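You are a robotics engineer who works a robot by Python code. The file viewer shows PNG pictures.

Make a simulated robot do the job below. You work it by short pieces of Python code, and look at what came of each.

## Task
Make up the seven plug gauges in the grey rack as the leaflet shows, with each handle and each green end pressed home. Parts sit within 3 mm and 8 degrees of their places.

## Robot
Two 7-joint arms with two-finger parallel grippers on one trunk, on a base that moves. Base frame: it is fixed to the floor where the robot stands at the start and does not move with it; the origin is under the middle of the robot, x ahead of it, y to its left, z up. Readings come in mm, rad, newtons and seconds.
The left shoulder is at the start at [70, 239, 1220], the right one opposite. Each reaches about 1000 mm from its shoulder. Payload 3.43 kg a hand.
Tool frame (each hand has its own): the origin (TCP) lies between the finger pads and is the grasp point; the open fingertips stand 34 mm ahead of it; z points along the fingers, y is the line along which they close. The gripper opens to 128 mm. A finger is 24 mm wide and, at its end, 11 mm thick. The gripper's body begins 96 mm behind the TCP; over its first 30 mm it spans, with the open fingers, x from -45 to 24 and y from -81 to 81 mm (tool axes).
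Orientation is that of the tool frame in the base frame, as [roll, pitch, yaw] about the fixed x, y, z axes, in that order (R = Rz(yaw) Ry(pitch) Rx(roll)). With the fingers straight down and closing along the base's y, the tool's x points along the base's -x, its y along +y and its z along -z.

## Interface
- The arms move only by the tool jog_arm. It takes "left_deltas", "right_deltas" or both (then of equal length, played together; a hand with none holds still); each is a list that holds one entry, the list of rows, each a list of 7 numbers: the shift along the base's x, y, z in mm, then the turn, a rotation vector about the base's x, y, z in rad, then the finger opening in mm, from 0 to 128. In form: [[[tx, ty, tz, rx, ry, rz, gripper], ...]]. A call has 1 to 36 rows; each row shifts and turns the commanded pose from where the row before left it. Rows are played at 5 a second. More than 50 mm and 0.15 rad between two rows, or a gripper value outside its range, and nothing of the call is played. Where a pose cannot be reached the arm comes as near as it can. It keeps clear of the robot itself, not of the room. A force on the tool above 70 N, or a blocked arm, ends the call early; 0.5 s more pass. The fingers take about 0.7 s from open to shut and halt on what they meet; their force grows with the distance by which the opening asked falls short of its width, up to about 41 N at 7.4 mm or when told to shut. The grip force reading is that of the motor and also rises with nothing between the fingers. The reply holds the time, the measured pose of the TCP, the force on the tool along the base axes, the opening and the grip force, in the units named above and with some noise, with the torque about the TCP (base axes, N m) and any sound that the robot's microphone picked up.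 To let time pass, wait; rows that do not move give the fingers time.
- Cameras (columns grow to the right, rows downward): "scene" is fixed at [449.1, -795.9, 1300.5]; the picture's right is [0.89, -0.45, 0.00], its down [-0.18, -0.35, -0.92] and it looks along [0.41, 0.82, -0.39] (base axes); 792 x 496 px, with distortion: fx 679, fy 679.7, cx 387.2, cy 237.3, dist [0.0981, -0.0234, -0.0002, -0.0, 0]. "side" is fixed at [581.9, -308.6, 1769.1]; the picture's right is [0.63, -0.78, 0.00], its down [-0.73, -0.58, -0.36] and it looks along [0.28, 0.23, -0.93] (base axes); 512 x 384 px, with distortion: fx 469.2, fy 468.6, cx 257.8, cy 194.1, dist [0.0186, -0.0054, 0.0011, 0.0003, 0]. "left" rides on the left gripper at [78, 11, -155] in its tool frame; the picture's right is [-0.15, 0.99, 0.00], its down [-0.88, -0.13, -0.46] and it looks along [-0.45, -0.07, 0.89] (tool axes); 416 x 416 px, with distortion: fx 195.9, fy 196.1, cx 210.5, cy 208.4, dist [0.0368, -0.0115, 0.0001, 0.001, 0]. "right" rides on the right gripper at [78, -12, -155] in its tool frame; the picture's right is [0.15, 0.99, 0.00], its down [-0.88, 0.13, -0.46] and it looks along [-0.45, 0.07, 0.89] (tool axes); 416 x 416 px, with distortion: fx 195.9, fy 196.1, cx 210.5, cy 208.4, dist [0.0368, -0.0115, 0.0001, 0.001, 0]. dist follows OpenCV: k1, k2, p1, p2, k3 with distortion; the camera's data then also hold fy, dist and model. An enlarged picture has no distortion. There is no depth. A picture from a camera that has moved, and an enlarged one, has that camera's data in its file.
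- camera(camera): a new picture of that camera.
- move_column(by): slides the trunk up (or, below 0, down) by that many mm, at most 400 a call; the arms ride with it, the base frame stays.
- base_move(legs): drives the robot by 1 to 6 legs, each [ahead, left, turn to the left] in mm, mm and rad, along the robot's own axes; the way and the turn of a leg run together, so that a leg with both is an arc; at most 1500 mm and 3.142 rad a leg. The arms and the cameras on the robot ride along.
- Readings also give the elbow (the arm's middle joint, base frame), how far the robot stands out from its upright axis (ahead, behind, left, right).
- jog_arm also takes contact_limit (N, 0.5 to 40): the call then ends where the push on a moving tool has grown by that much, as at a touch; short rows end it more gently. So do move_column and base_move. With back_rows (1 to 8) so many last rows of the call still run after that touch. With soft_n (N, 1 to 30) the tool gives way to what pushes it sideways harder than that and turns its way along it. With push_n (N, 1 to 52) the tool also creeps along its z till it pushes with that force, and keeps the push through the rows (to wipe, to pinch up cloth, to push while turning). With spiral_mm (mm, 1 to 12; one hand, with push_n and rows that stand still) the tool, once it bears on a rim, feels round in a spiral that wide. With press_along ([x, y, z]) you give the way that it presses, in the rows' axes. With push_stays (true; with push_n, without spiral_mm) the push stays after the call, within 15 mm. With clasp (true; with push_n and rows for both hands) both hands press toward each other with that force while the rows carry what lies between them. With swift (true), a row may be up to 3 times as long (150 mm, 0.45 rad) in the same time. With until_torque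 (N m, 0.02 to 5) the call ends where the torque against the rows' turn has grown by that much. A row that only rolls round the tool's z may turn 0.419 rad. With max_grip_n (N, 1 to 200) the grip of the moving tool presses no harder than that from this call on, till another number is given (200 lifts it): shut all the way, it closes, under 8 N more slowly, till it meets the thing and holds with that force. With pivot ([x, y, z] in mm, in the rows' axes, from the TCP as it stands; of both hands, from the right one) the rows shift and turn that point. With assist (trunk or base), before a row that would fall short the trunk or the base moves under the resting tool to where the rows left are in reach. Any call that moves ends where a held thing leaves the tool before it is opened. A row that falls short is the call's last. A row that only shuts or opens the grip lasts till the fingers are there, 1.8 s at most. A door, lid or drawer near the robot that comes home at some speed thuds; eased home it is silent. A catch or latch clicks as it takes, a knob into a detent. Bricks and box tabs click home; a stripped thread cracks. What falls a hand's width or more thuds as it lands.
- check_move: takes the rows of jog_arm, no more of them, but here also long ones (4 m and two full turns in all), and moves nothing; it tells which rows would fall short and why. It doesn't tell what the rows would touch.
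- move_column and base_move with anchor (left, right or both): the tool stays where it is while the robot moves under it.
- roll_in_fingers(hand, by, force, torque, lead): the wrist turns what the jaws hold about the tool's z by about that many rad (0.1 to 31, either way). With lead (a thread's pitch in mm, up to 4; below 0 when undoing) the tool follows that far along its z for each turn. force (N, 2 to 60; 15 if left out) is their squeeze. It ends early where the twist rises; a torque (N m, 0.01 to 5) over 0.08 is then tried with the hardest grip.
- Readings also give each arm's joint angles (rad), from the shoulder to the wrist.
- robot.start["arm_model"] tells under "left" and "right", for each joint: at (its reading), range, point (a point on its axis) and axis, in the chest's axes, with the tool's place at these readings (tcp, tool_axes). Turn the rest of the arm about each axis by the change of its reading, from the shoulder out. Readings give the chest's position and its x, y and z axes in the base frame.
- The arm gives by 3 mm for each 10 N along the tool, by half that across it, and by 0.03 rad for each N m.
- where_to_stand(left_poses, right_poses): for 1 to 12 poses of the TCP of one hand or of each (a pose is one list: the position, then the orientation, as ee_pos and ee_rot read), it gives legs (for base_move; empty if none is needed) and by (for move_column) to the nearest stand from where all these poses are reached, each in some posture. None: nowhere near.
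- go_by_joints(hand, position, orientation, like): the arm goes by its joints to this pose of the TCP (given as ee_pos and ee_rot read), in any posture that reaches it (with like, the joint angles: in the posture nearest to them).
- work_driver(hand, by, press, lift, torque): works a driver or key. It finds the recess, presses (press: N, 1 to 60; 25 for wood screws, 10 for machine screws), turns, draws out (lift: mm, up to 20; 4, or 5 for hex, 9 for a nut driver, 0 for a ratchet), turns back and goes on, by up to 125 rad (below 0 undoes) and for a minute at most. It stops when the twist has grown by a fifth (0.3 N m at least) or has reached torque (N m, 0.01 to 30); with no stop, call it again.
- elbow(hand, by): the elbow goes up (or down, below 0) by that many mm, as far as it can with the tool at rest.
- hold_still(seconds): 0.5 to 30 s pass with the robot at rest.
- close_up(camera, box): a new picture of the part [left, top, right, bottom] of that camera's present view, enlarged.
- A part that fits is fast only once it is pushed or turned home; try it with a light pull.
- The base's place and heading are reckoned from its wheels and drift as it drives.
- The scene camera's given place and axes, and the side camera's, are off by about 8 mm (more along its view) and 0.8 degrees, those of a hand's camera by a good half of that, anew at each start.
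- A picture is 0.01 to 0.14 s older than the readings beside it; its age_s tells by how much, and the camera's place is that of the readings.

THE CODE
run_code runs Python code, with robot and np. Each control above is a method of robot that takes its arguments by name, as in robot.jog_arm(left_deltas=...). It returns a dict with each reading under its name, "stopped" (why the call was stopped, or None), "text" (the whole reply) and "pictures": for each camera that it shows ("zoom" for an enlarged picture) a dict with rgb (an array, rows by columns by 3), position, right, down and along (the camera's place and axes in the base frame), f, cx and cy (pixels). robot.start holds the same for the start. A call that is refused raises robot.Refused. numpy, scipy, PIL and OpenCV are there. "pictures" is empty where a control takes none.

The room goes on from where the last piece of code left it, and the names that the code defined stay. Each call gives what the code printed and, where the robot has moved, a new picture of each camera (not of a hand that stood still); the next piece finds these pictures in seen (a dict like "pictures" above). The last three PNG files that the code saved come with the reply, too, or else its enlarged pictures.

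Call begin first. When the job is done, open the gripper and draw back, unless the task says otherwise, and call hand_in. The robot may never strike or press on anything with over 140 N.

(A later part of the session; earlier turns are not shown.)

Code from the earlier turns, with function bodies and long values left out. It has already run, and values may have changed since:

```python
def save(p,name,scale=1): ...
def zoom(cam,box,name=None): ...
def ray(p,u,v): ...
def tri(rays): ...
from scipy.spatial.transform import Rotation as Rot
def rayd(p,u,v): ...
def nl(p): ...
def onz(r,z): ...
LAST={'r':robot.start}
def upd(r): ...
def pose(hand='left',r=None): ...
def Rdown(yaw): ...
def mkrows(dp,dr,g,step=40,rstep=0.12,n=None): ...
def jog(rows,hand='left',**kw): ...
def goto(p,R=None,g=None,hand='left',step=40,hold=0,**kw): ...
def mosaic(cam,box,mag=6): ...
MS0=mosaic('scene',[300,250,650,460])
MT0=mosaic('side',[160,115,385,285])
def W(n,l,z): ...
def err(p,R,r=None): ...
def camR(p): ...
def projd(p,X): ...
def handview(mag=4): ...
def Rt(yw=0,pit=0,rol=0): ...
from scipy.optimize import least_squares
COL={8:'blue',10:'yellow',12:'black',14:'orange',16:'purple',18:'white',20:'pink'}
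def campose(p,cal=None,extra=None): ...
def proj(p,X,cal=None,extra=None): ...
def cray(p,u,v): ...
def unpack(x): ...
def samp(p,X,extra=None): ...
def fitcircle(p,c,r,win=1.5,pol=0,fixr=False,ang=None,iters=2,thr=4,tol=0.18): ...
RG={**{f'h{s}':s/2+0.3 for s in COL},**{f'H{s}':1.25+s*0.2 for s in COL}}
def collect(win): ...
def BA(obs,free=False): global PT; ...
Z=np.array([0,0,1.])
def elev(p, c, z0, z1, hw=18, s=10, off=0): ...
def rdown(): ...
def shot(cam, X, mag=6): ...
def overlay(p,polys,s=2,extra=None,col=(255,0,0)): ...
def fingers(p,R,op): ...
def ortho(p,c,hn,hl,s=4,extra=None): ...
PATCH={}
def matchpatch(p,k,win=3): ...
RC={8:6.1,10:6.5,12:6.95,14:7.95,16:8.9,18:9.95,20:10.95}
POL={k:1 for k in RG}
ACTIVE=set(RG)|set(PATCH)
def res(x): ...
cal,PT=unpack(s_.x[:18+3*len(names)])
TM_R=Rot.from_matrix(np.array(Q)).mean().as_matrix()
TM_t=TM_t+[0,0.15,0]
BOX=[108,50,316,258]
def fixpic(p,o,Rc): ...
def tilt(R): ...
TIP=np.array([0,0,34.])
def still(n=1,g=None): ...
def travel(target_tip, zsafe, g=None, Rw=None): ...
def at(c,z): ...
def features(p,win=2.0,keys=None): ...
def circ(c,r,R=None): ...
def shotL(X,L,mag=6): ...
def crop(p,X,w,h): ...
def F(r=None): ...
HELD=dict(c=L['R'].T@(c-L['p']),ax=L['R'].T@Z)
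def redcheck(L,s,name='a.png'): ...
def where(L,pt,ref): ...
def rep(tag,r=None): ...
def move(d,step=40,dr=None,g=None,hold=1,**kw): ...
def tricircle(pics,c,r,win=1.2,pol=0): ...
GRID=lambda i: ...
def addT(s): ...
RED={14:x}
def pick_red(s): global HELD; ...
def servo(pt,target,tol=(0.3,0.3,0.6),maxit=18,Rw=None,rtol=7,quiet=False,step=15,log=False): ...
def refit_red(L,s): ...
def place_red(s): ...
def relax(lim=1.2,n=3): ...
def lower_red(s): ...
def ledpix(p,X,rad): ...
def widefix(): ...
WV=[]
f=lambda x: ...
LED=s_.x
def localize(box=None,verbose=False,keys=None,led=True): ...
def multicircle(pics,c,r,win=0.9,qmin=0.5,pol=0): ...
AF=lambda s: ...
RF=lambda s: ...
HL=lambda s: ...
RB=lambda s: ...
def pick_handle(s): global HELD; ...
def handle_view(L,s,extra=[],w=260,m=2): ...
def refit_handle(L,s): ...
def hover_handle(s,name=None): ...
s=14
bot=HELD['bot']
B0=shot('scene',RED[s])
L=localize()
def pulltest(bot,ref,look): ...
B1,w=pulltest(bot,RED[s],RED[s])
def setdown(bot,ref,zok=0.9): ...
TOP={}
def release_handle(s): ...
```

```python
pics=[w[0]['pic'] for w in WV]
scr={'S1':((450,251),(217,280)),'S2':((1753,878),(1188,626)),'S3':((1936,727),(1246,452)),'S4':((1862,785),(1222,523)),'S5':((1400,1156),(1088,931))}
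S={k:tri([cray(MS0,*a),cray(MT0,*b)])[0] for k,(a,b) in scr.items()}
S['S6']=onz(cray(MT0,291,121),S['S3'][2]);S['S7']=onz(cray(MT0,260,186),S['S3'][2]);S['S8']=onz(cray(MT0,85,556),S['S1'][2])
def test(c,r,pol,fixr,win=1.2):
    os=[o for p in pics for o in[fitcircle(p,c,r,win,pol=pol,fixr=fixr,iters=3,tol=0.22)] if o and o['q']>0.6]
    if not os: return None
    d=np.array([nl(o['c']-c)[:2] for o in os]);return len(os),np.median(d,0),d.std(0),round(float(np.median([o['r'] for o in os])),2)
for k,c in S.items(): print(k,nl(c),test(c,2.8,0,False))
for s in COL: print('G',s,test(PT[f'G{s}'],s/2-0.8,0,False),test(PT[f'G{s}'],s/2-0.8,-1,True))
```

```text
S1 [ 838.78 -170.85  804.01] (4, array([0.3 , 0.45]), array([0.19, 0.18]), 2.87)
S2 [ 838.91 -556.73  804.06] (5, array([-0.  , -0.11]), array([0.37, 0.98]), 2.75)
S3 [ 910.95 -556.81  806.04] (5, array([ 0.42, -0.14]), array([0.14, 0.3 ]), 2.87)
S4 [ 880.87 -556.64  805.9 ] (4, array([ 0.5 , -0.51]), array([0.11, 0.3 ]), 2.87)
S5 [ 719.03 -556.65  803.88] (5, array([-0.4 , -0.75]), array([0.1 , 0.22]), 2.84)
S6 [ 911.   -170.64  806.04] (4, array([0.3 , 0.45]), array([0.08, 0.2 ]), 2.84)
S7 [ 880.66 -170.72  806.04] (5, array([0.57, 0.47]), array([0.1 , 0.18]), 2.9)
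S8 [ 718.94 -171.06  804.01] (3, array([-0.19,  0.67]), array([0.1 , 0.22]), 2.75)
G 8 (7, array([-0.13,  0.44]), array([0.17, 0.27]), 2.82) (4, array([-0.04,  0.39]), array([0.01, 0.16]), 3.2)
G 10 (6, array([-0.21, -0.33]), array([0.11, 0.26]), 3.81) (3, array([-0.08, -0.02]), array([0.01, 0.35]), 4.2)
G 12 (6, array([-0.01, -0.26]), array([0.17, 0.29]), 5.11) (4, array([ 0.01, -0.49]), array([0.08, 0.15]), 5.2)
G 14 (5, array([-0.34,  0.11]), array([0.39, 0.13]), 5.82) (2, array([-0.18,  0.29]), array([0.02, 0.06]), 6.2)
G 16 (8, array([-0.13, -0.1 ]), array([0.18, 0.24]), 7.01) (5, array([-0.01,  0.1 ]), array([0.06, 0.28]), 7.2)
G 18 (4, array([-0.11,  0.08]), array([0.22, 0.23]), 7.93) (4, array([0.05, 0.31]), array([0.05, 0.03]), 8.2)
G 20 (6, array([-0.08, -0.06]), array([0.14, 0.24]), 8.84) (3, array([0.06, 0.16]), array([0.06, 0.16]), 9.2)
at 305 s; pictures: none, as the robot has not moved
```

```python
for s in COL:
    if s!=14: PT[f'C{s}']=RED[s];RG[f'C{s}']=RC[s];ACTIVE.add(f'C{s}')
    RG[f'G{s}']=s/2-0.95;POL[f'G{s}']=0;ACTIVE.add(f'G{s}')
PT['H14']=TOP[14];ACTIVE.add('H14')
SIG=lambda k:{'G':0.35,'C':0.15}.get(k[0],0.08)
def features(p,win=2.0,keys=None):
    m={}
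    for k in (keys or ACTIVE):
        uv=proj(p,PT[k])[0]
        if not(0<uv[0]<p['rgb'].shape[1] and 0<uv[1]<p['rgb'].shape[0]): continue
        if k in PATCH:
            o=matchpatch(p,k)
            if o: m[k]=tuple(proj(p,o[0])[0])
        elif k[0] in 'CG':
            o=fitcircle(p,PT[k],RG[k],1.6,pol=0,fixr=True,iters=4,tol=0.22)
            if o and o['q']>0.6: m[k]=tuple(proj(p,o['c'])[0])
        else:
            o=fitcircle(p,PT[k],RG[k],win,pol=POL[k],iters=3,tol=0.22)
            if o and o['q']>0.75 and abs(o['r']-RG[k])<0.25: m[k]=tuple(proj(p,o['c'])[0])
    return m
def localize(box=None,verbose=False,keys=None,led=True):
    p=zoom('left',box or BOX);p['cam']='left'
    pr,Rr=pose();o1,R1=campose(p);o2,R2=pr+Rr@TM_t,Rr@TM_R
    e0=np.concatenate([R1.T@(o2-o1),Rot.from_matrix(R1.T@R2).as_rotvec()*1000])/2
    m=features(p,2.2,keys);u=None
    if led:
        B=shot('scene',pr+Rr@LED);q=ledpix(B,pr+Rr@LED,45)
        if q and 130<q[1]<600 and np.linalg.norm(q[0]-proj(B,pr+Rr@LED)[0])<16: u=q[0]
    def tool(e):
        o,Rc=campose(p,extra=e);R=Rc@TM_R.T;return o-R@TM_t,R
    X=np.array([PT[k] for k in m]).reshape(-1,3);U=np.array(list(m.values())).reshape(-1,2);sg=np.array([SIG(k) for k in m]).reshape(-1,1)*p['f']/230
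    def f(e):
        out=[((proj(p,X,extra=e)-U)/sg).ravel(),(e-e0)/np.array([.5,.5,.5,1.2,1.2,1.2])]
        if u is not None: t,R=tool(e);out.append((proj(B,t+R@LED)[0]-u)/0.6)
        return np.concatenate(out)
    e=least_squares(f,least_squares(f,e0,loss='soft_l1').x,loss='cauchy',f_scale=2.5).x
    rms=float(np.median(np.linalg.norm(proj(p,X,extra=e)-U,axis=1)))*230/p['f'] if m else 9
    o,Rc=campose(p,extra=e);t,R=tool(e)
    L=dict(p=t,R=R,o=o,Rc=Rc,n=len(m),rms=rms,keys=sorted(m),pic=fixpic(p,o,Rc),led=None if u is None else proj(B,t+R@LED)[0]-u)
    if verbose: print('loc',len(m),round(rms,2),sorted(m),nl(t),'read',nl(pr),L['led'])
    elif len(m)<2 or rms>0.45 or (led and u is None): print('[weak fix',len(m),round(rms,2),u is not None,']',end=' ')
    LAST['L']=L;return L
def heard(r): return [x for x in r['text'].split('\n') if x.startswith('heard')]
def press_home(bot,ref,force=20):
    snd=[]
    for k in range(5):
        L=localize();w=where(L,bot,ref)
        r=move(-Z*(w[2]+4),step=1.5,contact_limit=5+k);snd+=heard(r)
        L=localize();w=where(L,bot,ref);print('  gap',w,F(),snd)
        if w[2]<1.5: break
        if np.hypot(w[0],w[1])>1.5 or (k>=1 and w[2]>12): raise RuntimeError('on the rim')
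        relax()
    if w[2]>2.5: raise RuntimeError('not down')
    relax();down=0
    for k in range(8):
        d=np.clip((force-F()[2])*0.35,1,3.5);down+=d
        r=move(-Z*d,step=1,hold=3);snd+=heard(r)
        if F()[2]>force-1.5 or r['stopped']: break
    L=localize();w=where(L,bot,ref);print('  pressed',w,F(),snd)
    move(Z*down*0.8,step=2,hold=2)
    return snd,w
def do_handle(s):
    pick_handle(s);ACTIVE.discard(f'C{s}');im0=hover_handle(s);bot=HELD['bot']
    try: snd,w=press_home(bot,RED[s])
    except RuntimeError:
        save(np.vstack([im0,handle_view(localize(),s)[2]]),'a.png');raise
    B0=shot('scene',RED[s]);B1,w=pulltest(bot,RED[s],RED[s])
    setdown(bot,RED[s],1.0);im=release_handle(s)
    PT[f'H{s}']=TOP[s];ACTIVE.add(f'H{s}')
    return np.hstack([overlay(crop(P,RED[s]-5*Z,160,160),[],2) for P in(B0,B1)]+[im])
save(do_handle(12),'a.png')
```

```text
servo 2 left over [0.12 0.18 0.44] tilt [-2.49  0.31 -1.37] n 6 0.09
shut tip [ 826.43 -415.43  812.1 ] F [ 0.05 -0.26 -0.06] op 16.5 grip 40.4  
lifted tip [ 827.94 -416.63  835.  ] F [ 0.23  0.77 -0.1 ] op 16.5 grip 41.4  
in hand [ -0.1    0.   -13.73] -> [  0.07   0.   -13.73] 0.68
servo 10 left over [-0.23 -0.12 -0.04] tilt [-5.87  1.97 -0.61] n 8 0.08
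  gap [-0.01 -0.14  0.27] [ 1.08 -0.23  0.  ] ['heard: snap']
  pressed [ 0.37 -0.03  0.1 ] [-0.56  0.38 18.68] ['heard: snap']
pulled to [-0.09  0.53  4.8 ] [ 1.78 -0.81 -1.38]
set down [-0.12  0.47  0.26] [ 0.14 -0.22  4.6 ]
top 12 [-0.27  0.4  -0.59] 2 0.05
at 345 s; pictures: scene, left, side, a.png
```

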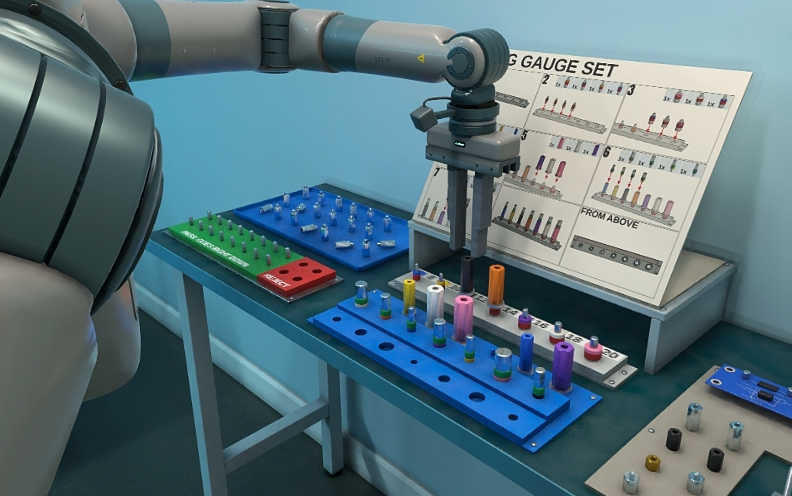

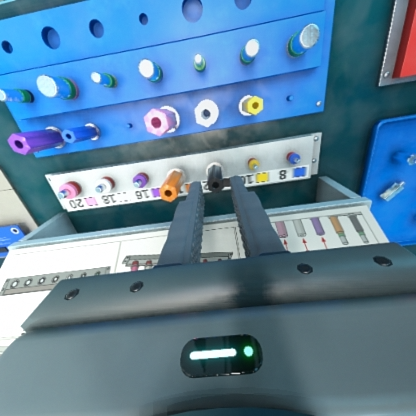

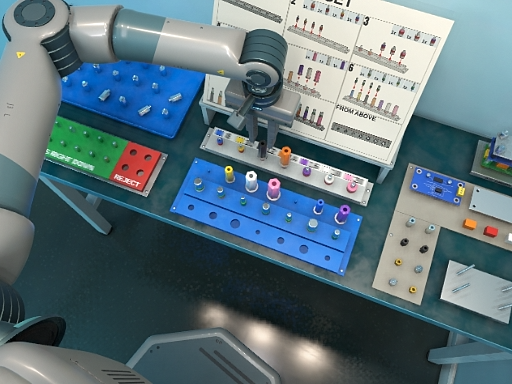

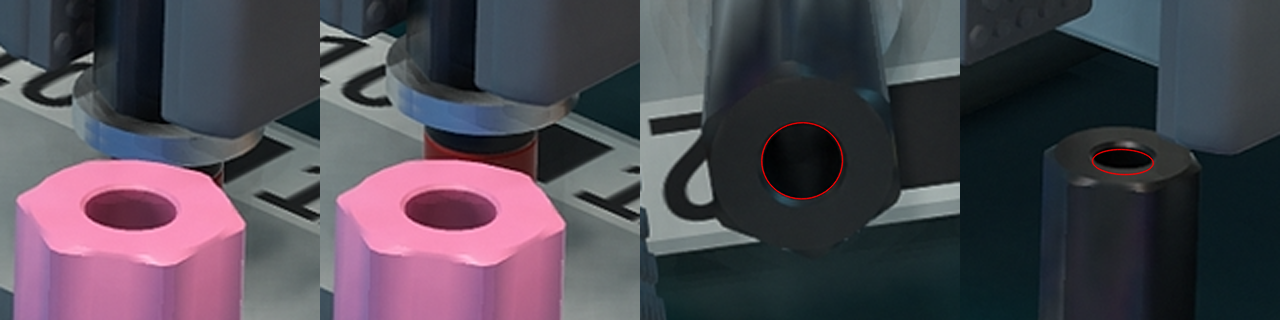

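```python
def measure_top(s,L):
    c1=at(PT[f'h{s}'],833.15+HL(s));A=shotL(c1,L);o=fitcircle(A,c1,RB(s),2.0,pol=1,fixr=True,iters=4);return A,o['c'],o['q']
L=localize();A,c,q=measure_top(12,L);print(nl(c-PT['h12']),q);TOP[12]=c;PT['H12']=c
def release_handle(s):
    h=PT[f'h{s}'];ztop=833.15+HL(s)
    jog(still(3,AF(s)+11));p,_=pose()
    r=move(Z*(ztop+14-(p[2]-34)),step=12,contact_limit=6)
    if r['stopped']: rep('rise');raise RuntimeError('caught')
    L=localize();A,c1,q=measure_top(s,L);B=shot('scene',c1)
    print('top',s,nl(c1-h),round(q,2));TOP[s]=c1
    return np.hstack([overlay(crop(X,TOP[s],160,160),[circ(TOP[s],RB(s))],2) for X in(A,B)])
ims=[]
for s in(10,8): ims.append(do_handle(s))
save(np.vstack(ims),'a.png')
```

```text
[-0.47  0.46 72.78] 1.0
servo 3 left over [-0.36  0.27  0.65] tilt [ 1.84 -1.97 -1.27] n 4 0.05
shut tip [ 827.34 -260.66  811.1 ] F [-0.03  0.12 -0.14] op 15.0 grip 40.9  
lifted tip [ 826.71 -260.68  835.8 ] F [ 0.37 -0.84 -1.  ] op 15.0 grip 41.3  
in hand [  0.27   0.   -11.95] -> [  0.29   0.02 -11.95] 0.81
servo 11 left over [-0.2   0.33  0.33] tilt [ 3.66 -1.5  -0.2 ] n 4 0.11
  gap [0.04 0.28 0.27] [ 0.77 -0.55 -0.3 ] ['heard: snap']
  pressed [ 0.14 -0.62  0.1 ] [-4.    3.65 19.3 ] ['heard: snap']
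pulled to [-0.13  0.3   5.57] [ 0.06 -1.1  -0.84]
set down [-0.37 -0.49  0.31] [-0.27  0.22  2.42]
top 10 [ 0.21  0.   70.76] 1.0
servo 0 left over [-0.63  0.07 -0.59] tilt [ 2.89  1.22 -1.01] n 4 0.05
shut tip [ 826.53 -467.85  813.4 ] F [0.08 0.08 0.1 ] op 13.6 grip 40.8  
lifted tip [ 825.86 -468.69  834.9 ] F [-0.46 -0.49 -1.1 ] op 13.6 grip 41.1  
[weak fix 1 0.05 True ] in hand [ 0.68  0.   -8.67] -> [ 0.45 -0.03 -8.67] 0.75
[weak fix 1 0.04 True ] [weak fix 1 0.02 True ] [weak fix 1 0.02 True ] servo 3 left over [-0.14 -0.15  0.16] tilt [ 3.12  1.45 -1.47] n 2 0.24
[weak fix 1 0.03 True ]   gap [ 0.22  0.71 -0.04] [ 0.16 -0.15  0.6 ] ['heard: snap']
[weak fix 1 0.02 True ]   pressed [ 0.06 -0.22 -0.35] [-1.59  3.   19.56] ['heard: snap']
[weak fix 1 0.02 True ] [weak fix 1 0.02 True ] [weak fix 1 0.01 True ] pulled to [0.05 0.02 4.03] [ 0.19 -0.13 -0.35]
[weak fix 1 0.02 True ] set down [ 0.15  0.12 -0.08] [-0.91 -0.25  0.16]
top 8 [ 0.48  0.12 68.84] 1.0
at 417 s; pictures: scene, left, side, a.png
```

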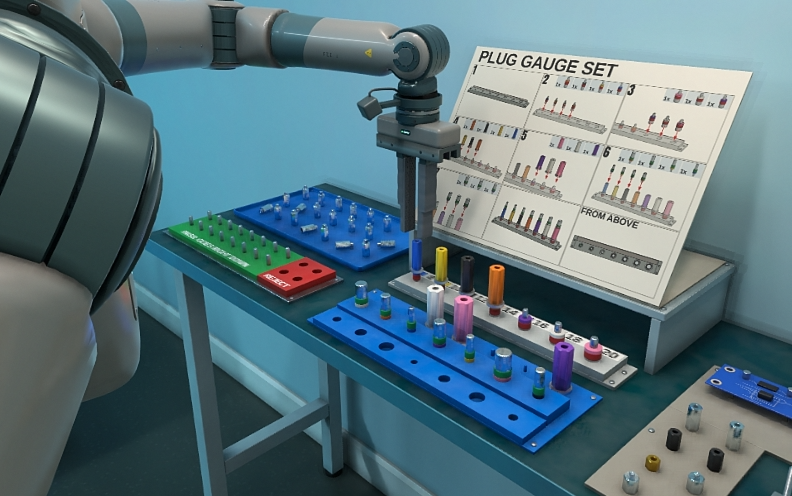

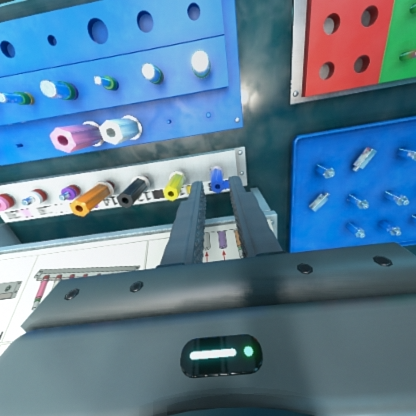

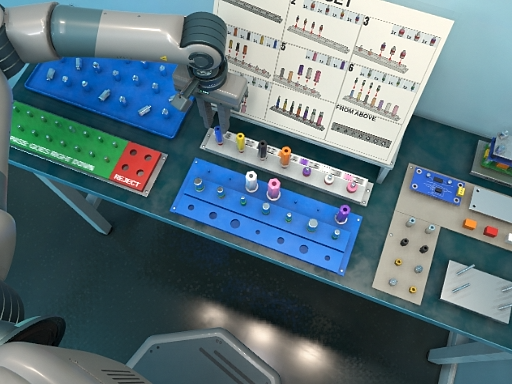

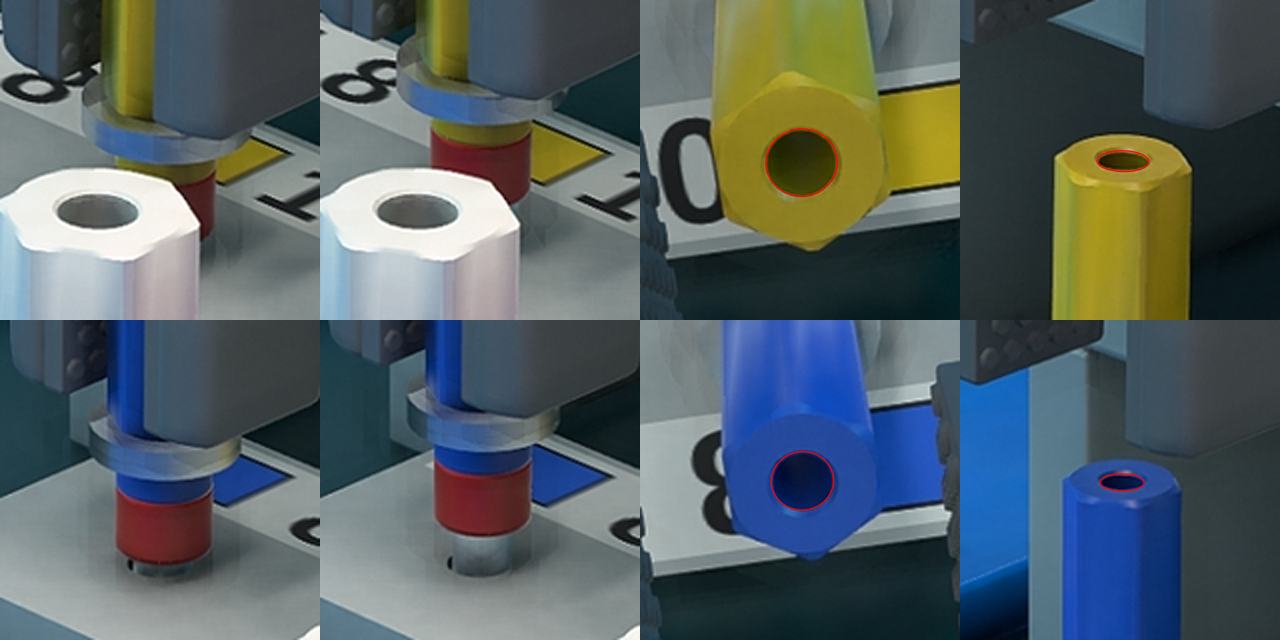

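```python
BOX=[96,14,336,254]
L=localize(verbose=True)
ims=[]
for s in(16,18): ims.append(do_handle(s))
save(np.vstack(ims),'a.png')
```

```text
loc 5 0.15 ['H10', 'H12', 'H18', 'H8', 'sq12'] [ 894.73 -208.36  933.44] read [ 894.25 -208.63  934.7 ] [ 0.03 -0.67]
servo 1 left over [ 0.04 -0.22  0.87] tilt [ 3.37  1.63 -2.81] n 3 0.05
shut tip [ 826.07 -520.4   811.7 ] F [-0.15 -0.07  0.17] op 19.2 grip 41.0  
lifted tip [ 825.4  -519.15  834.7 ] F [-0.81 -0.59 -1.1 ] op 19.2 grip 40.9  
in hand [  0.05   0.   -18.15] -> [  0.41   0.01 -18.15] 0.69
servo 10 left over [ 0.18  0.12 -0.46] tilt [-0.87 -3.29 -1.71] n 8 0.05
  gap [0.08 0.48 0.65] [ 0.41 -0.02 -0.1 ] ['heard: snap']
  pressed [0.56 0.17 0.49] [-2.58  1.82 20.33] ['heard: snap']
pulled to [0.49 0.72 3.3 ] [-1.06 -0.26 -0.94]
set down [0.48 0.61 0.63] [-0.61  0.41  0.22]
top 16 [ 0.67  0.   76.79] 1.0
servo 1 left over [0.64 0.02 0.71] tilt [-0.97 -0.14 -2.31] n 4 0.06
shut tip [ 824.98 -311.59  812.6 ] F [ 0.02  0.1  -0.21] op 21.2 grip 40.8  
lifted tip [ 828.08 -310.65  832.8 ] F [-0.3  0.4  0.4] op 21.2 grip 40.6  
in hand [ -0.64   0.   -20.  ] -> [ -0.83   0.05 -20.  ] 0.61
servo 2 left over [-0.04  0.06  0.56] tilt [-0.56  0.35 -2.92] n 6 0.05
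  gap [0.26 0.56 0.46] [0.63 0.02 1.2 ] ['heard: snap']
  pressed [0.5  0.18 0.23] [-1.57  3.43 20.67] ['heard: snap']
pulled to [1.18 0.91 4.92] [-0.56 -2.72 -2.35]
set down [0.36 0.84 0.49] [-0.18 -0.36  0.19]
top 18 [-0.12  0.41 78.83] 1.0
at 493 s; pictures: scene, left, side, a.png
```

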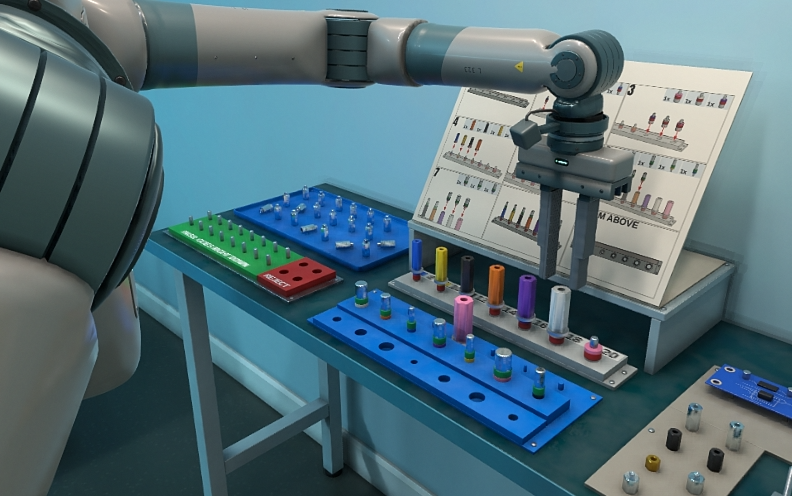

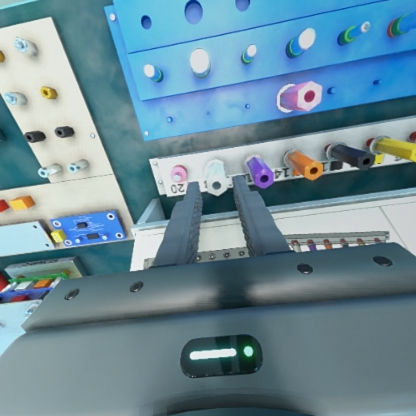

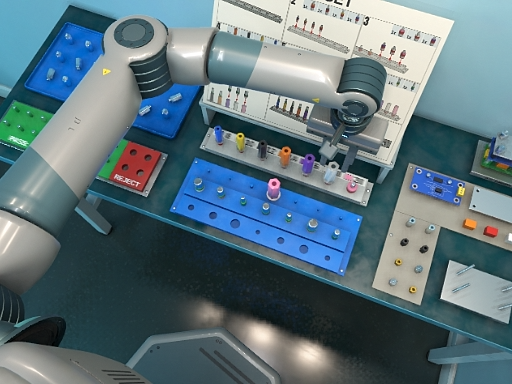

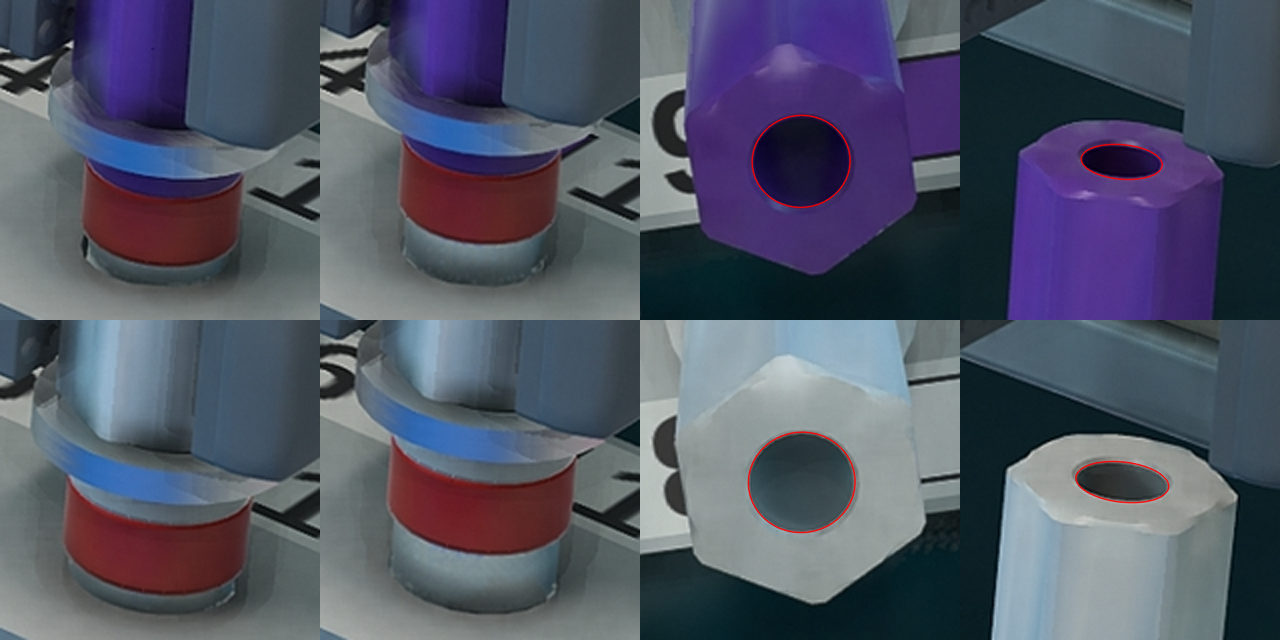

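```python
save(do_handle(20),'a.png')
```

```text
servo 3 left over [-0.58 -0.3   0.35] tilt [ 1.79 -3.2  -1.52] n 3 0.01
shut tip [ 827.36 -363.03  810.8 ] F [ 0.2  -0.07 -0.15] op 22.4 grip 41.0  
lifted tip [ 827.79 -364.72  836.4 ] F [ 0.96 -0.29 -0.1 ] op 22.4 grip 41.1  
in hand [  0.41   0.   -21.64] -> [  0.34   0.03 -21.64] 0.76
servo 7 left over [0.19 0.11 0.64] tilt [ 3.14 -3.65 -1.83] n 3 0.09
  gap [-0.12  0.27  0.45] [0.03 1.14 0.2 ] ['heard: snap']
  pressed [ 0.15 -0.06  0.26] [-2.65  2.61 20.21] ['heard: snap']
pulled to [0.73 0.57 3.95] [-0.32 -0.27 -1.65]
set down [0.24 0.26 0.38] [ 0.39 -0.07  0.58]
top 20 [ 0.38  0.12 80.81] 0.99
at 532 s; pictures: scene, left, side, a.png
```

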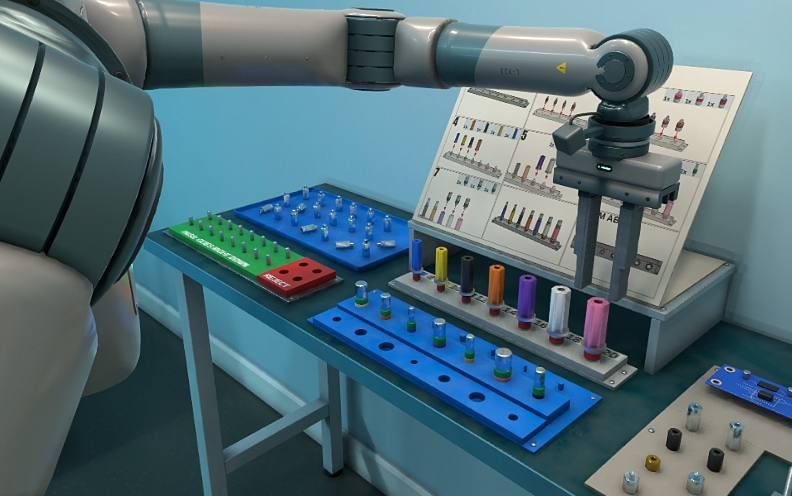

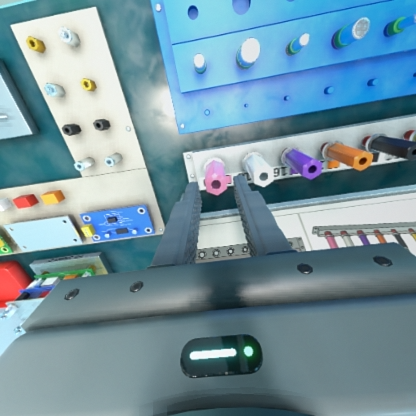

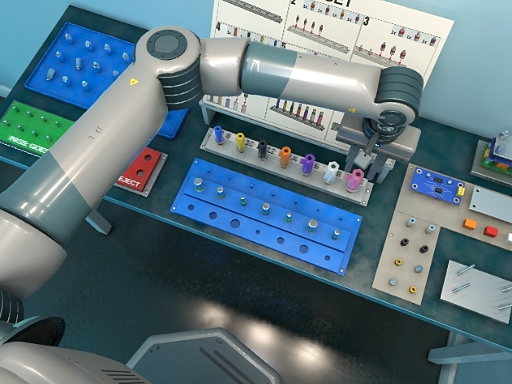

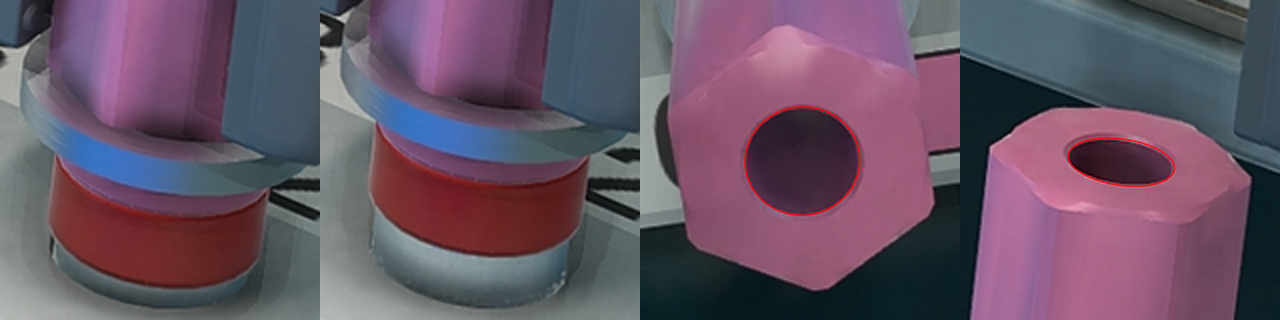

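```python
ZCLEAR=958
sav=set(ACTIVE);ACTIVE={k for k in ACTIVE if k[0] in 'Tsn'}
WV2=[]
for (n,l,z) in[(850,-480,925),(850,-363,925),(850,-245,925)]:
    travel(W(n,l,z),915,g=100);Lw=widefix();WV2.append(Lw);print(Lw['n'],end=' ')
travel(W(779,-260,925),915,g=30)
ACTIVE=sav
MS2=mosaic('scene',[400,228,620,370])
pics=[w['pic'] for w in WV2]+[MS2]
for s in COL:
    x,k,e=multicircle(pics,TOP[s],RB(s),0.8,0.6,pol=1);print(s,nl(x-PT[f'h{s}'])-[0,0,HL(s)],nl(x-TOP[s]),k,round(e,2))
    if k>=3 and e<0.2: TOP[s]=x;PT[f'H{s}']=x
GS={18:0,14:1,8:2,16:3,10:4,20:5,12:6}
def pick_green(s):
    global HELD
    c=W(778.86,GRID(GS[s]),852.8);zt=820.5
    p,_=pose()
    travel(at(c,861),ZCLEAR if nl(p)[0]>830 else 875,g=2*RC[s]+11)
    L,e=servo(TIP,at(c,861),tol=(1.2,1.0,2),quiet=True)
    r=move(at(c,zt+1)-(L['p']+L['R']@TIP),step=10,contact_limit=6)
    if r['stopped']: rep('early');raise RuntimeError('touch on the way down')
    L,e=servo(TIP,at(c,zt),tol=(0.7,0.35,0.8),rtol=5)
    ACTIVE.discard(f'G{s}')
    HELD=dict(c=L['R'].T@(at(c,817.1)-L['p']),ax=L['R'].T@Z)     # c: the collar's underside
    r=jog(still(4,0));rep('shut')
    if abs(r['left_opening']-(2*RC[s]-1.1))>1.2: raise RuntimeError('odd opening')
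    r=move(Z*24,step=4,contact_limit=12)
    if r['stopped']: rep('lift');raise RuntimeError('stuck')
    HELD['c']=HELD['c']+[0,0,-0.2];HELD['c'][1]=0
def green_view(L,s,extra=[],w=220,m=2):
    c1=L['p']+L['R']@HELD['c'];ax=L['R']@HELD['ax']
    A=shotL(c1+12*ax,L);B=shot('scene',c1)
    pl=[circ(c1,RC[s]),circ(c1+14*ax,RC[s]),circ(c1+35.7*ax,s/2-0.8),circ(c1-13*ax,0.2*s+0.1),circ(c1-10.5*ax,0.2*s+1)]+extra
    return A,B,np.hstack([overlay(crop(A,c1+14*ax,w,w+40),pl,m),overlay(crop(B,c1-4*ax,w,w+40),pl,m)])
def hover_green(s):
    bot=HELD['c']-13*HELD['ax'];t=TOP[s]
    travel(t+Z*(8+bot[2]-34),ZCLEAR)
    ACTIVE.discard(f'H{s}')
    L,e=servo(bot,t+Z*2.5,tol=(0.3,0.3,0.8),rtol=5)
    return green_view(L,s,[circ(t,RB(s))],m=3)[2]
pick_green(14);save(hover_green(14),'a.png')
```

```text
6 8 8 8 [ 0.33  0.05 16.74] [-0.14 -0.07 -0.1 ] 3 0.05
10 [ 0.12 -0.27 16.71] [-0.09 -0.28 -0.05] 3 0.05
12 [-0.57  0.26 16.75] [-0.1  -0.2  -0.03] 4 0.14
14 [ 0.46 -0.21 16.7 ] [-0.03 -0.09 -0.04] 2 0.01
16 [ 0.38 -0.08 16.87] [-0.28 -0.09  0.08] 4 0.09
18 [-0.46  0.31 16.86] [-0.35 -0.09  0.03] 2 0.02
20 [-0.1  -0.   16.87] [-0.47 -0.12  0.07] 3 0.07
servo 5 left over [-0.04  0.16 -0.51] tilt [-0.7   0.62 -1.72] n 4 0.03
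shut tip [ 779.7  -259.19  821.7 ] F [-0.1  -0.24  1.11] op 14.9 grip 41.1  
servo 1 left over [ 0.19  0.28 -0.07] tilt [-1.56  3.61 -1.78] n 10 0.12
at 552 s; pictures: scene, left, side, a.png
```

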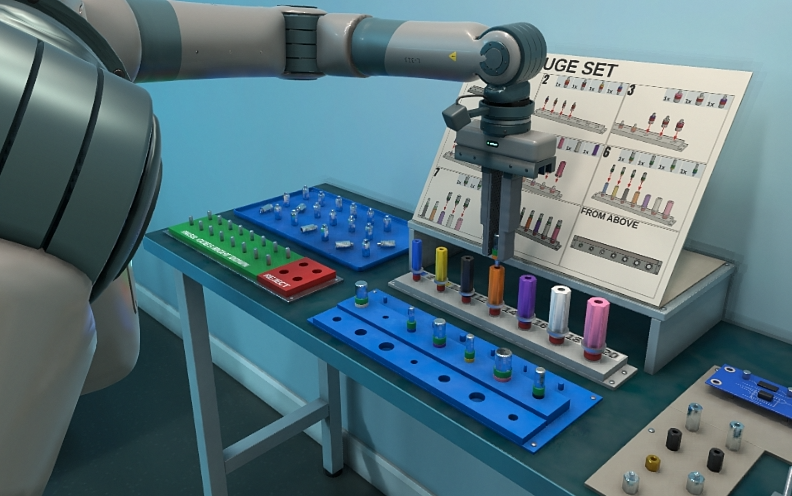

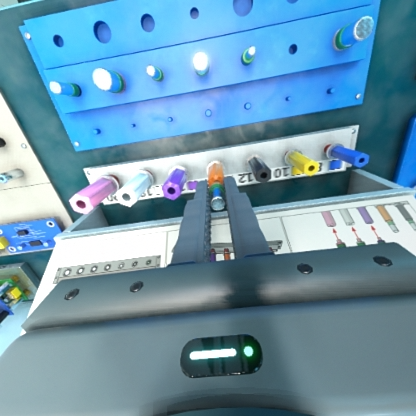

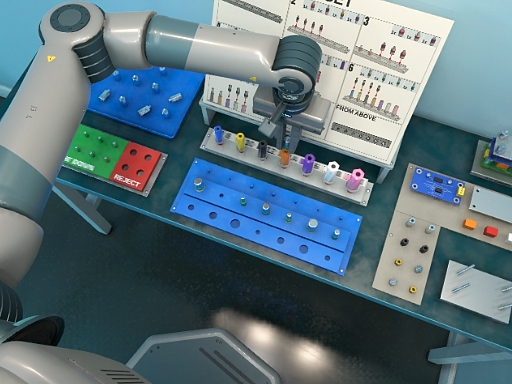

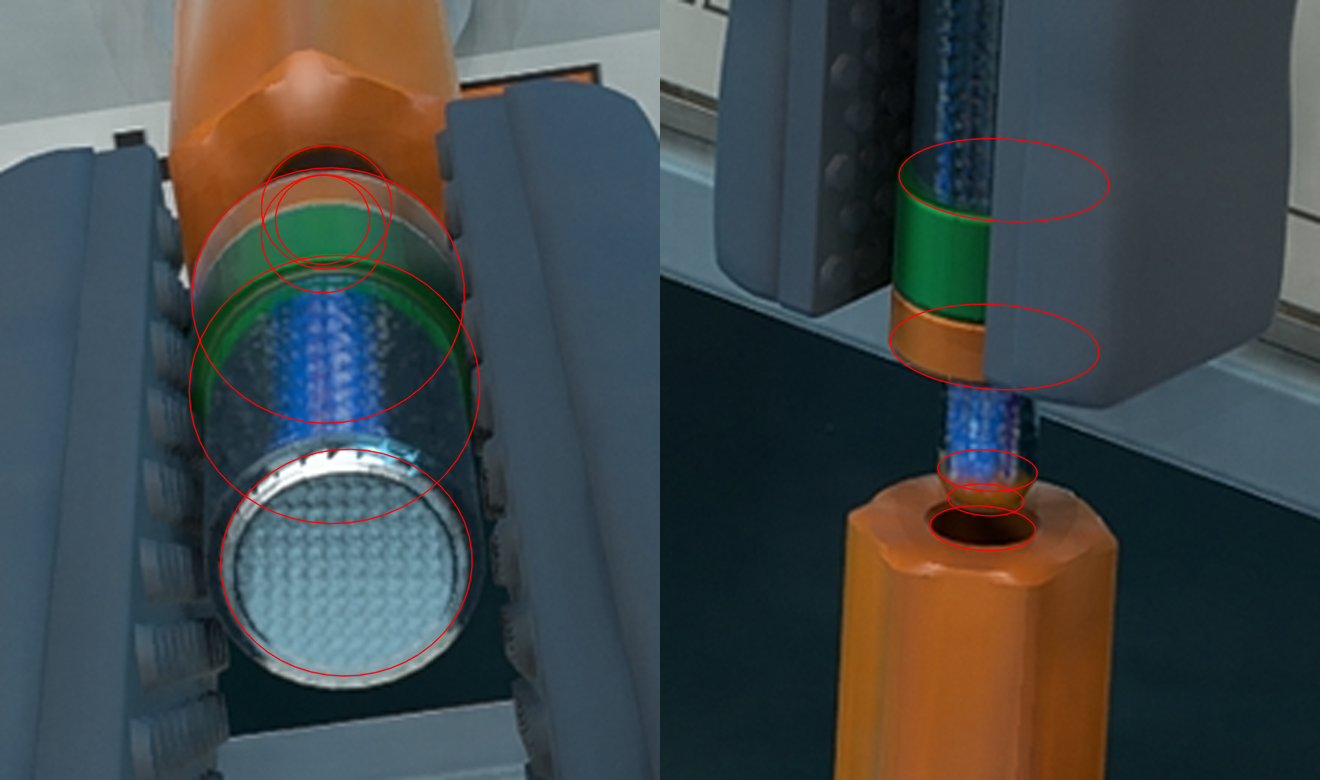

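```python
def finish_green(s):
    c=HELD['c'];t=TOP[s]
    try: snd,w=press_home(c,t)
    except RuntimeError:
        save(green_view(localize(),s,[circ(t,RB(s))],m=3)[2],'a.png');raise
    B0=shot('scene',RED[s]);B1,w=pulltest(c,t,RED[s])
    setdown(c,t,1.1)
    jog(still(3,2*RC[s]+11));p,_=pose()
    r=move(Z*(t[2]+36+14-(p[2]-34)),step=10,contact_limit=5)
    if r['stopped']: rep('rise');raise RuntimeError('caught')
    L=localize();B=shot('scene',t+15*Z)
    pl=[circ(t+35.9*Z,s/2-0.8)]
    return np.hstack([overlay(crop(P,RED[s]-5*Z,160,160),[],2) for P in(B0,B1)]+[overlay(crop(B,t+15*Z,320,320),pl,1)])
save(finish_green(14),'a.png')
```

```text
gap [ 0.74 -0.68  5.81] [-0.3  -0.64 -0.5 ] []
  gap [-0.11 -0.6   5.46] [-0.41  0.02 -1.  ] []
  gap [ 0.56 -0.58  4.85] [-0.41  0.02 -1.8 ] []
  gap [ 0.39 -0.19  4.46] [ 0.1  -0.03 -0.7 ] []
  gap [-0.29 -0.18  4.23] [-0.6   1.12  0.  ] []
Traceback (most recent call last):
  File "code54", line 15, in <module>
    save(finish_green(14),'a.png')
         ~~~~~~~~~~~~^^^^
  File "code54", line 4, in finish_green
    try: snd,w=press_home(c,t)
               ~~~~~~~~~~^^^^^
  File "code49", line 54, in press_home
    if w[2]>2.5: raise RuntimeError('not down')
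                 ^^^^^^^^^^^^^^^^^^^^^^^^^^^^^^
RuntimeError: not down
at 563 s; pictures: scene, left, side, a.png
```

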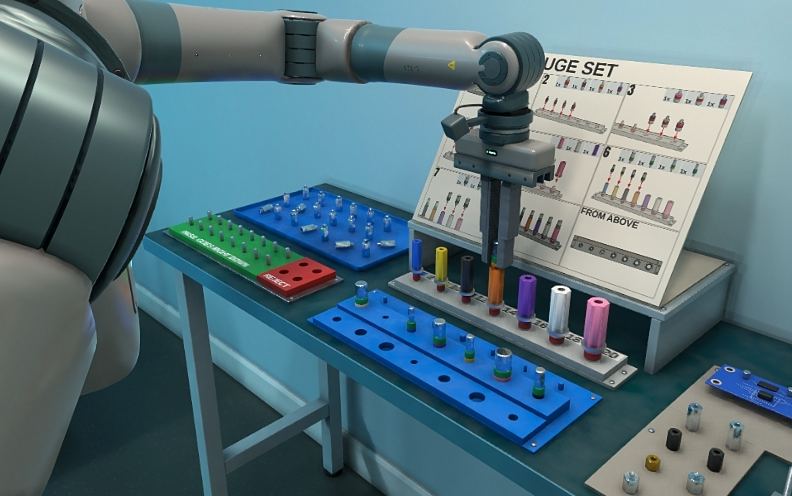

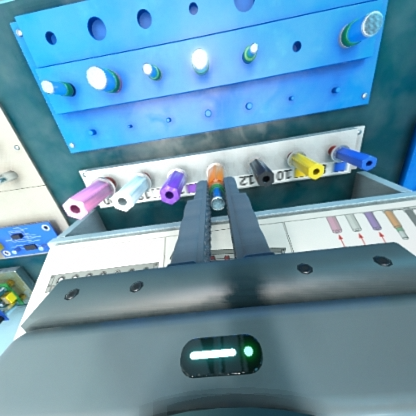

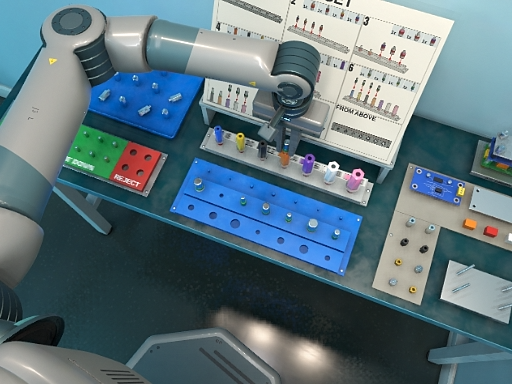

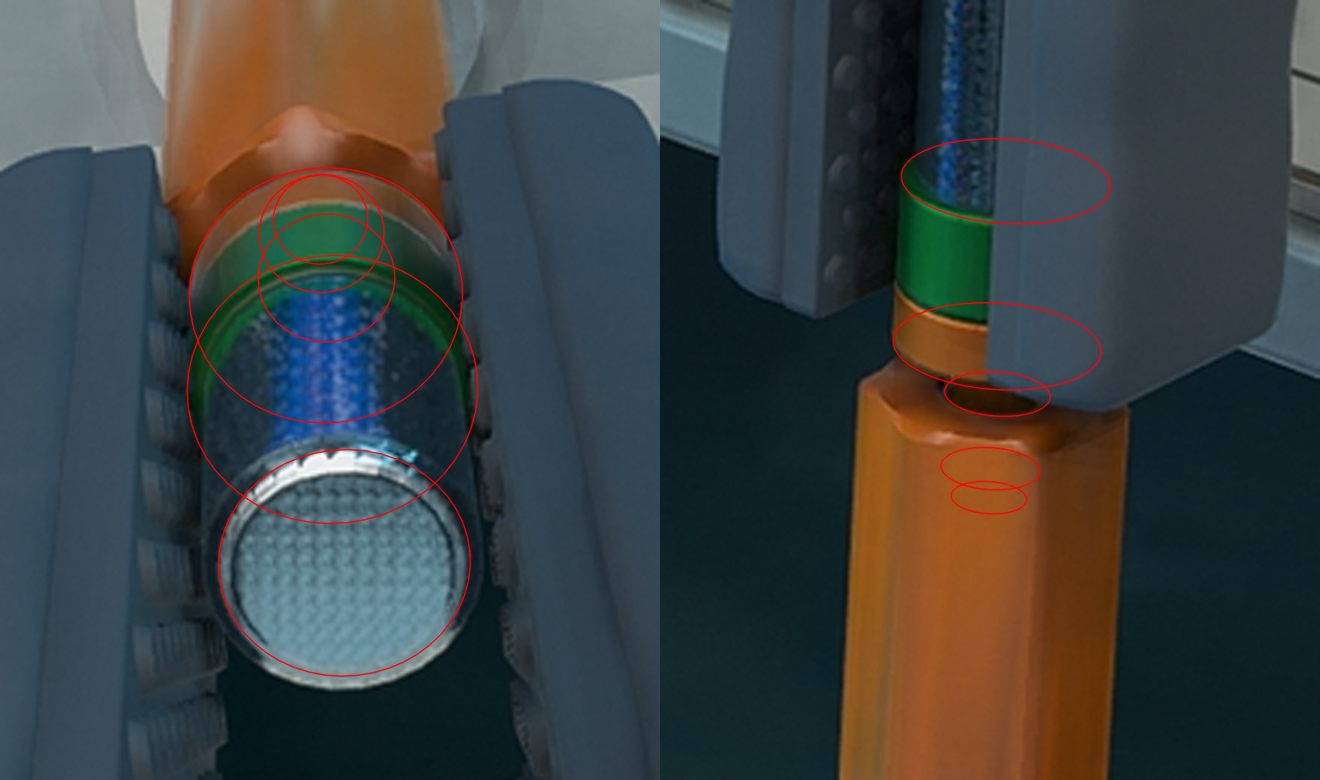

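```python
s=14;c=HELD['c'];t=TOP[s];down=0;snd=[]
for k in range(16):
    f=F();d=W(*np.clip(0.12*f[:2]*(np.abs(f[:2])>1.5),-0.6,0.6),-2);down+=2
    r=move(d,step=1,hold=3);snd+=heard(r);L=localize();w=where(L,c,t);print(k,w,F(),r['left_moment'],snd,r['stopped'] or '')
    if F()[2]>33 or r['stopped'] or w[2]<-1 or (snd and F()[2]>20): break
save(green_view(L,s,[circ(t,RB(s))],m=3)[2],'a.png')
```

```text
0 [ 0.19 -0.65  4.14] [-0.32  0.6   4.05] [0.06, 0.03, -0.03] [] 
1 [ 0.24 -0.9   4.14] [-0.51 -0.2   6.55] [0.01, 0.02, -0.02] [] 
2 [ 0.76 -0.93  3.96] [-0.57 -0.02 10.39] [-0.02, 0.05, 0.04] [] 
3 [ 0.93 -0.55  0.21] [-0.61  0.55  9.31] [0.0, 0.06, 0.0] ['heard: snap'] 
4 [ 0.33 -0.6   0.14] [-0.21  0.63 12.05] [0.05, 0.04, -0.02] ['heard: snap'] 
5 [ 0.49 -0.98  0.08] [-0.51  0.8  14.24] [0.08, 0.08, 0.02] ['heard: snap'] 
6 [ 0.61 -1.58  0.01] [-1.09  1.25 18.22] [0.11, 0.09, 0.0] ['heard: snap'] 
7 [ 1.06 -1.51 -0.28] [-1.02  0.75 23.98] [0.07, 0.11, 0.04] ['heard: snap']
at 572 s; pictures: scene, left, side, a.png
```

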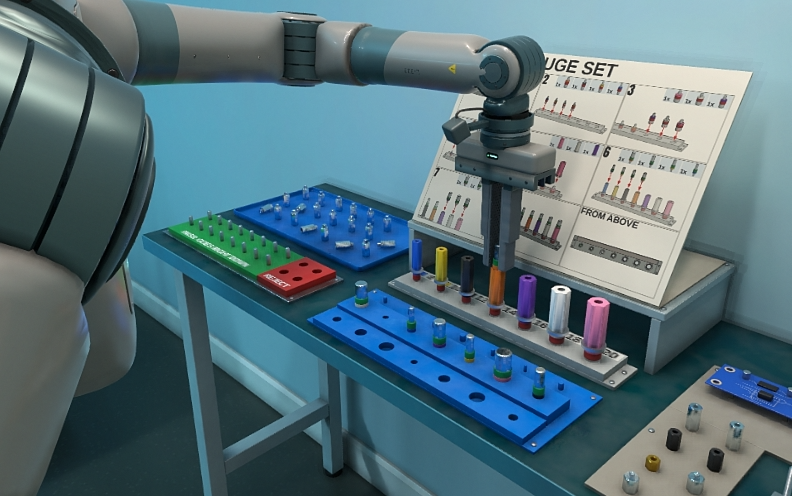

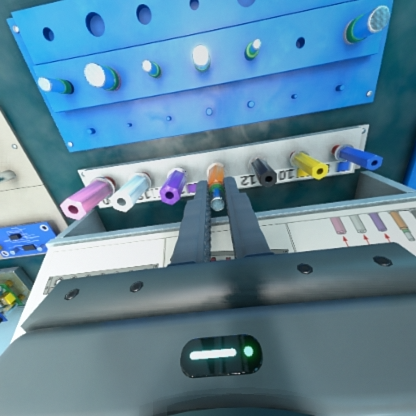

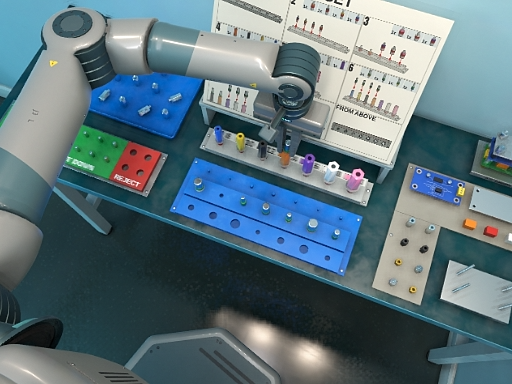

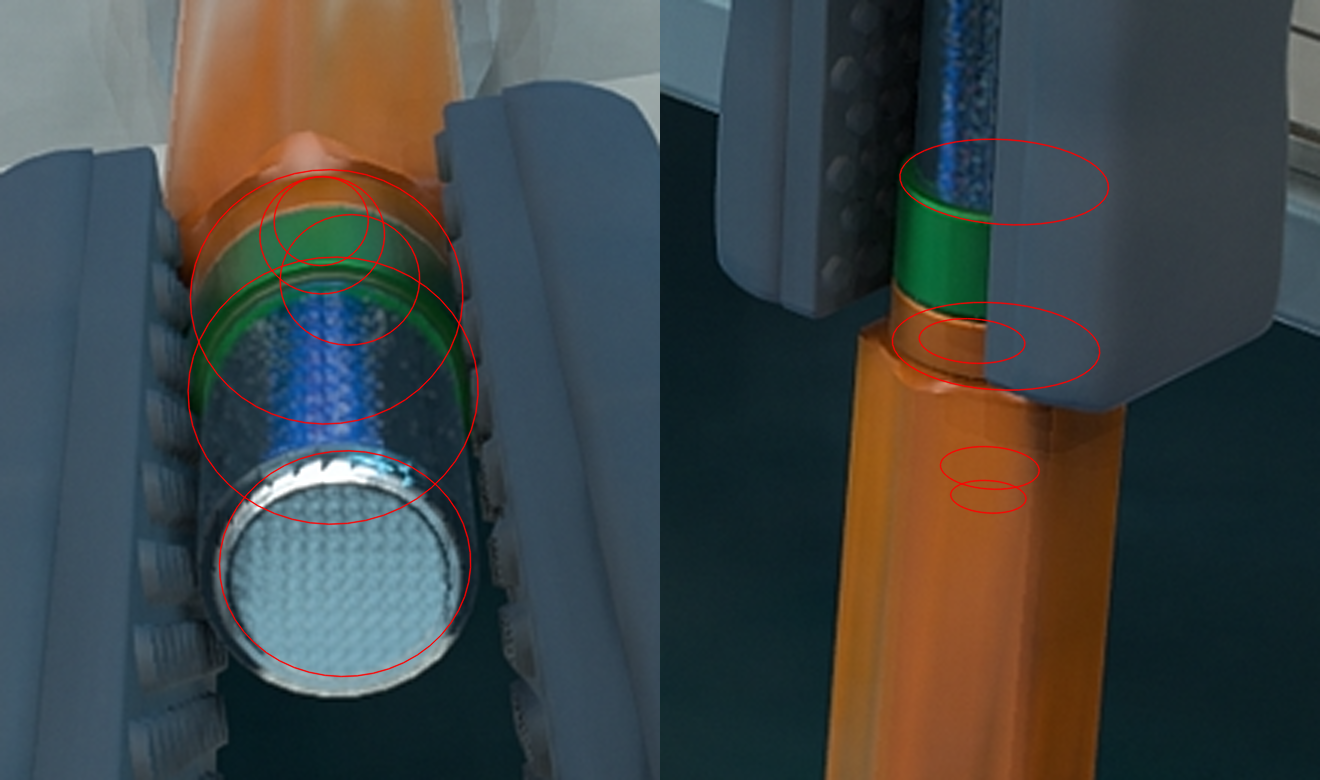

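```python
def end_green(s):
    c=HELD['c'];t=TOP[s]
    B0=shot('scene',RED[s]);B1,w=pulltest(c,t,RED[s])
    if np.hypot(w[0],w[1])>0.7: move(W(-0.7*w[0],-0.7*w[1],0))
    setdown(c,t,1.0)
    jog(still(3,2*RC[s]+11));p,_=pose()
    r=move(Z*(t[2]+36+14-(p[2]-34)),step=10,contact_limit=5)
    if r['stopped']: rep('rise');raise RuntimeError('caught')
    L=localize();B=shot('scene',t+15*Z)
    pl=[circ(t+35.9*Z,s/2-0.8)]
    return np.hstack([overlay(crop(P,RED[s]-5*Z,160,160),[],2) for P in(B0,B1)]+[overlay(crop(B,t+15*Z,320,320),pl,1)])
move(Z*10,step=2,hold=2);rep('unload')
save(end_green(14),'a.png')
```

```text
unload tip [ 896.32 -365.25  894.5 ] F [-0.6   0.59  4.91] op 14.9 grip 41.2  
pulled to [ 0.05 -0.21  6.61] [-0.01  0.06 -1.7 ]
set down [0.07 0.5  0.11] [-0.26 -0.24 -0.9 ]
at 582 s; pictures: scene, left, side, a.png
```

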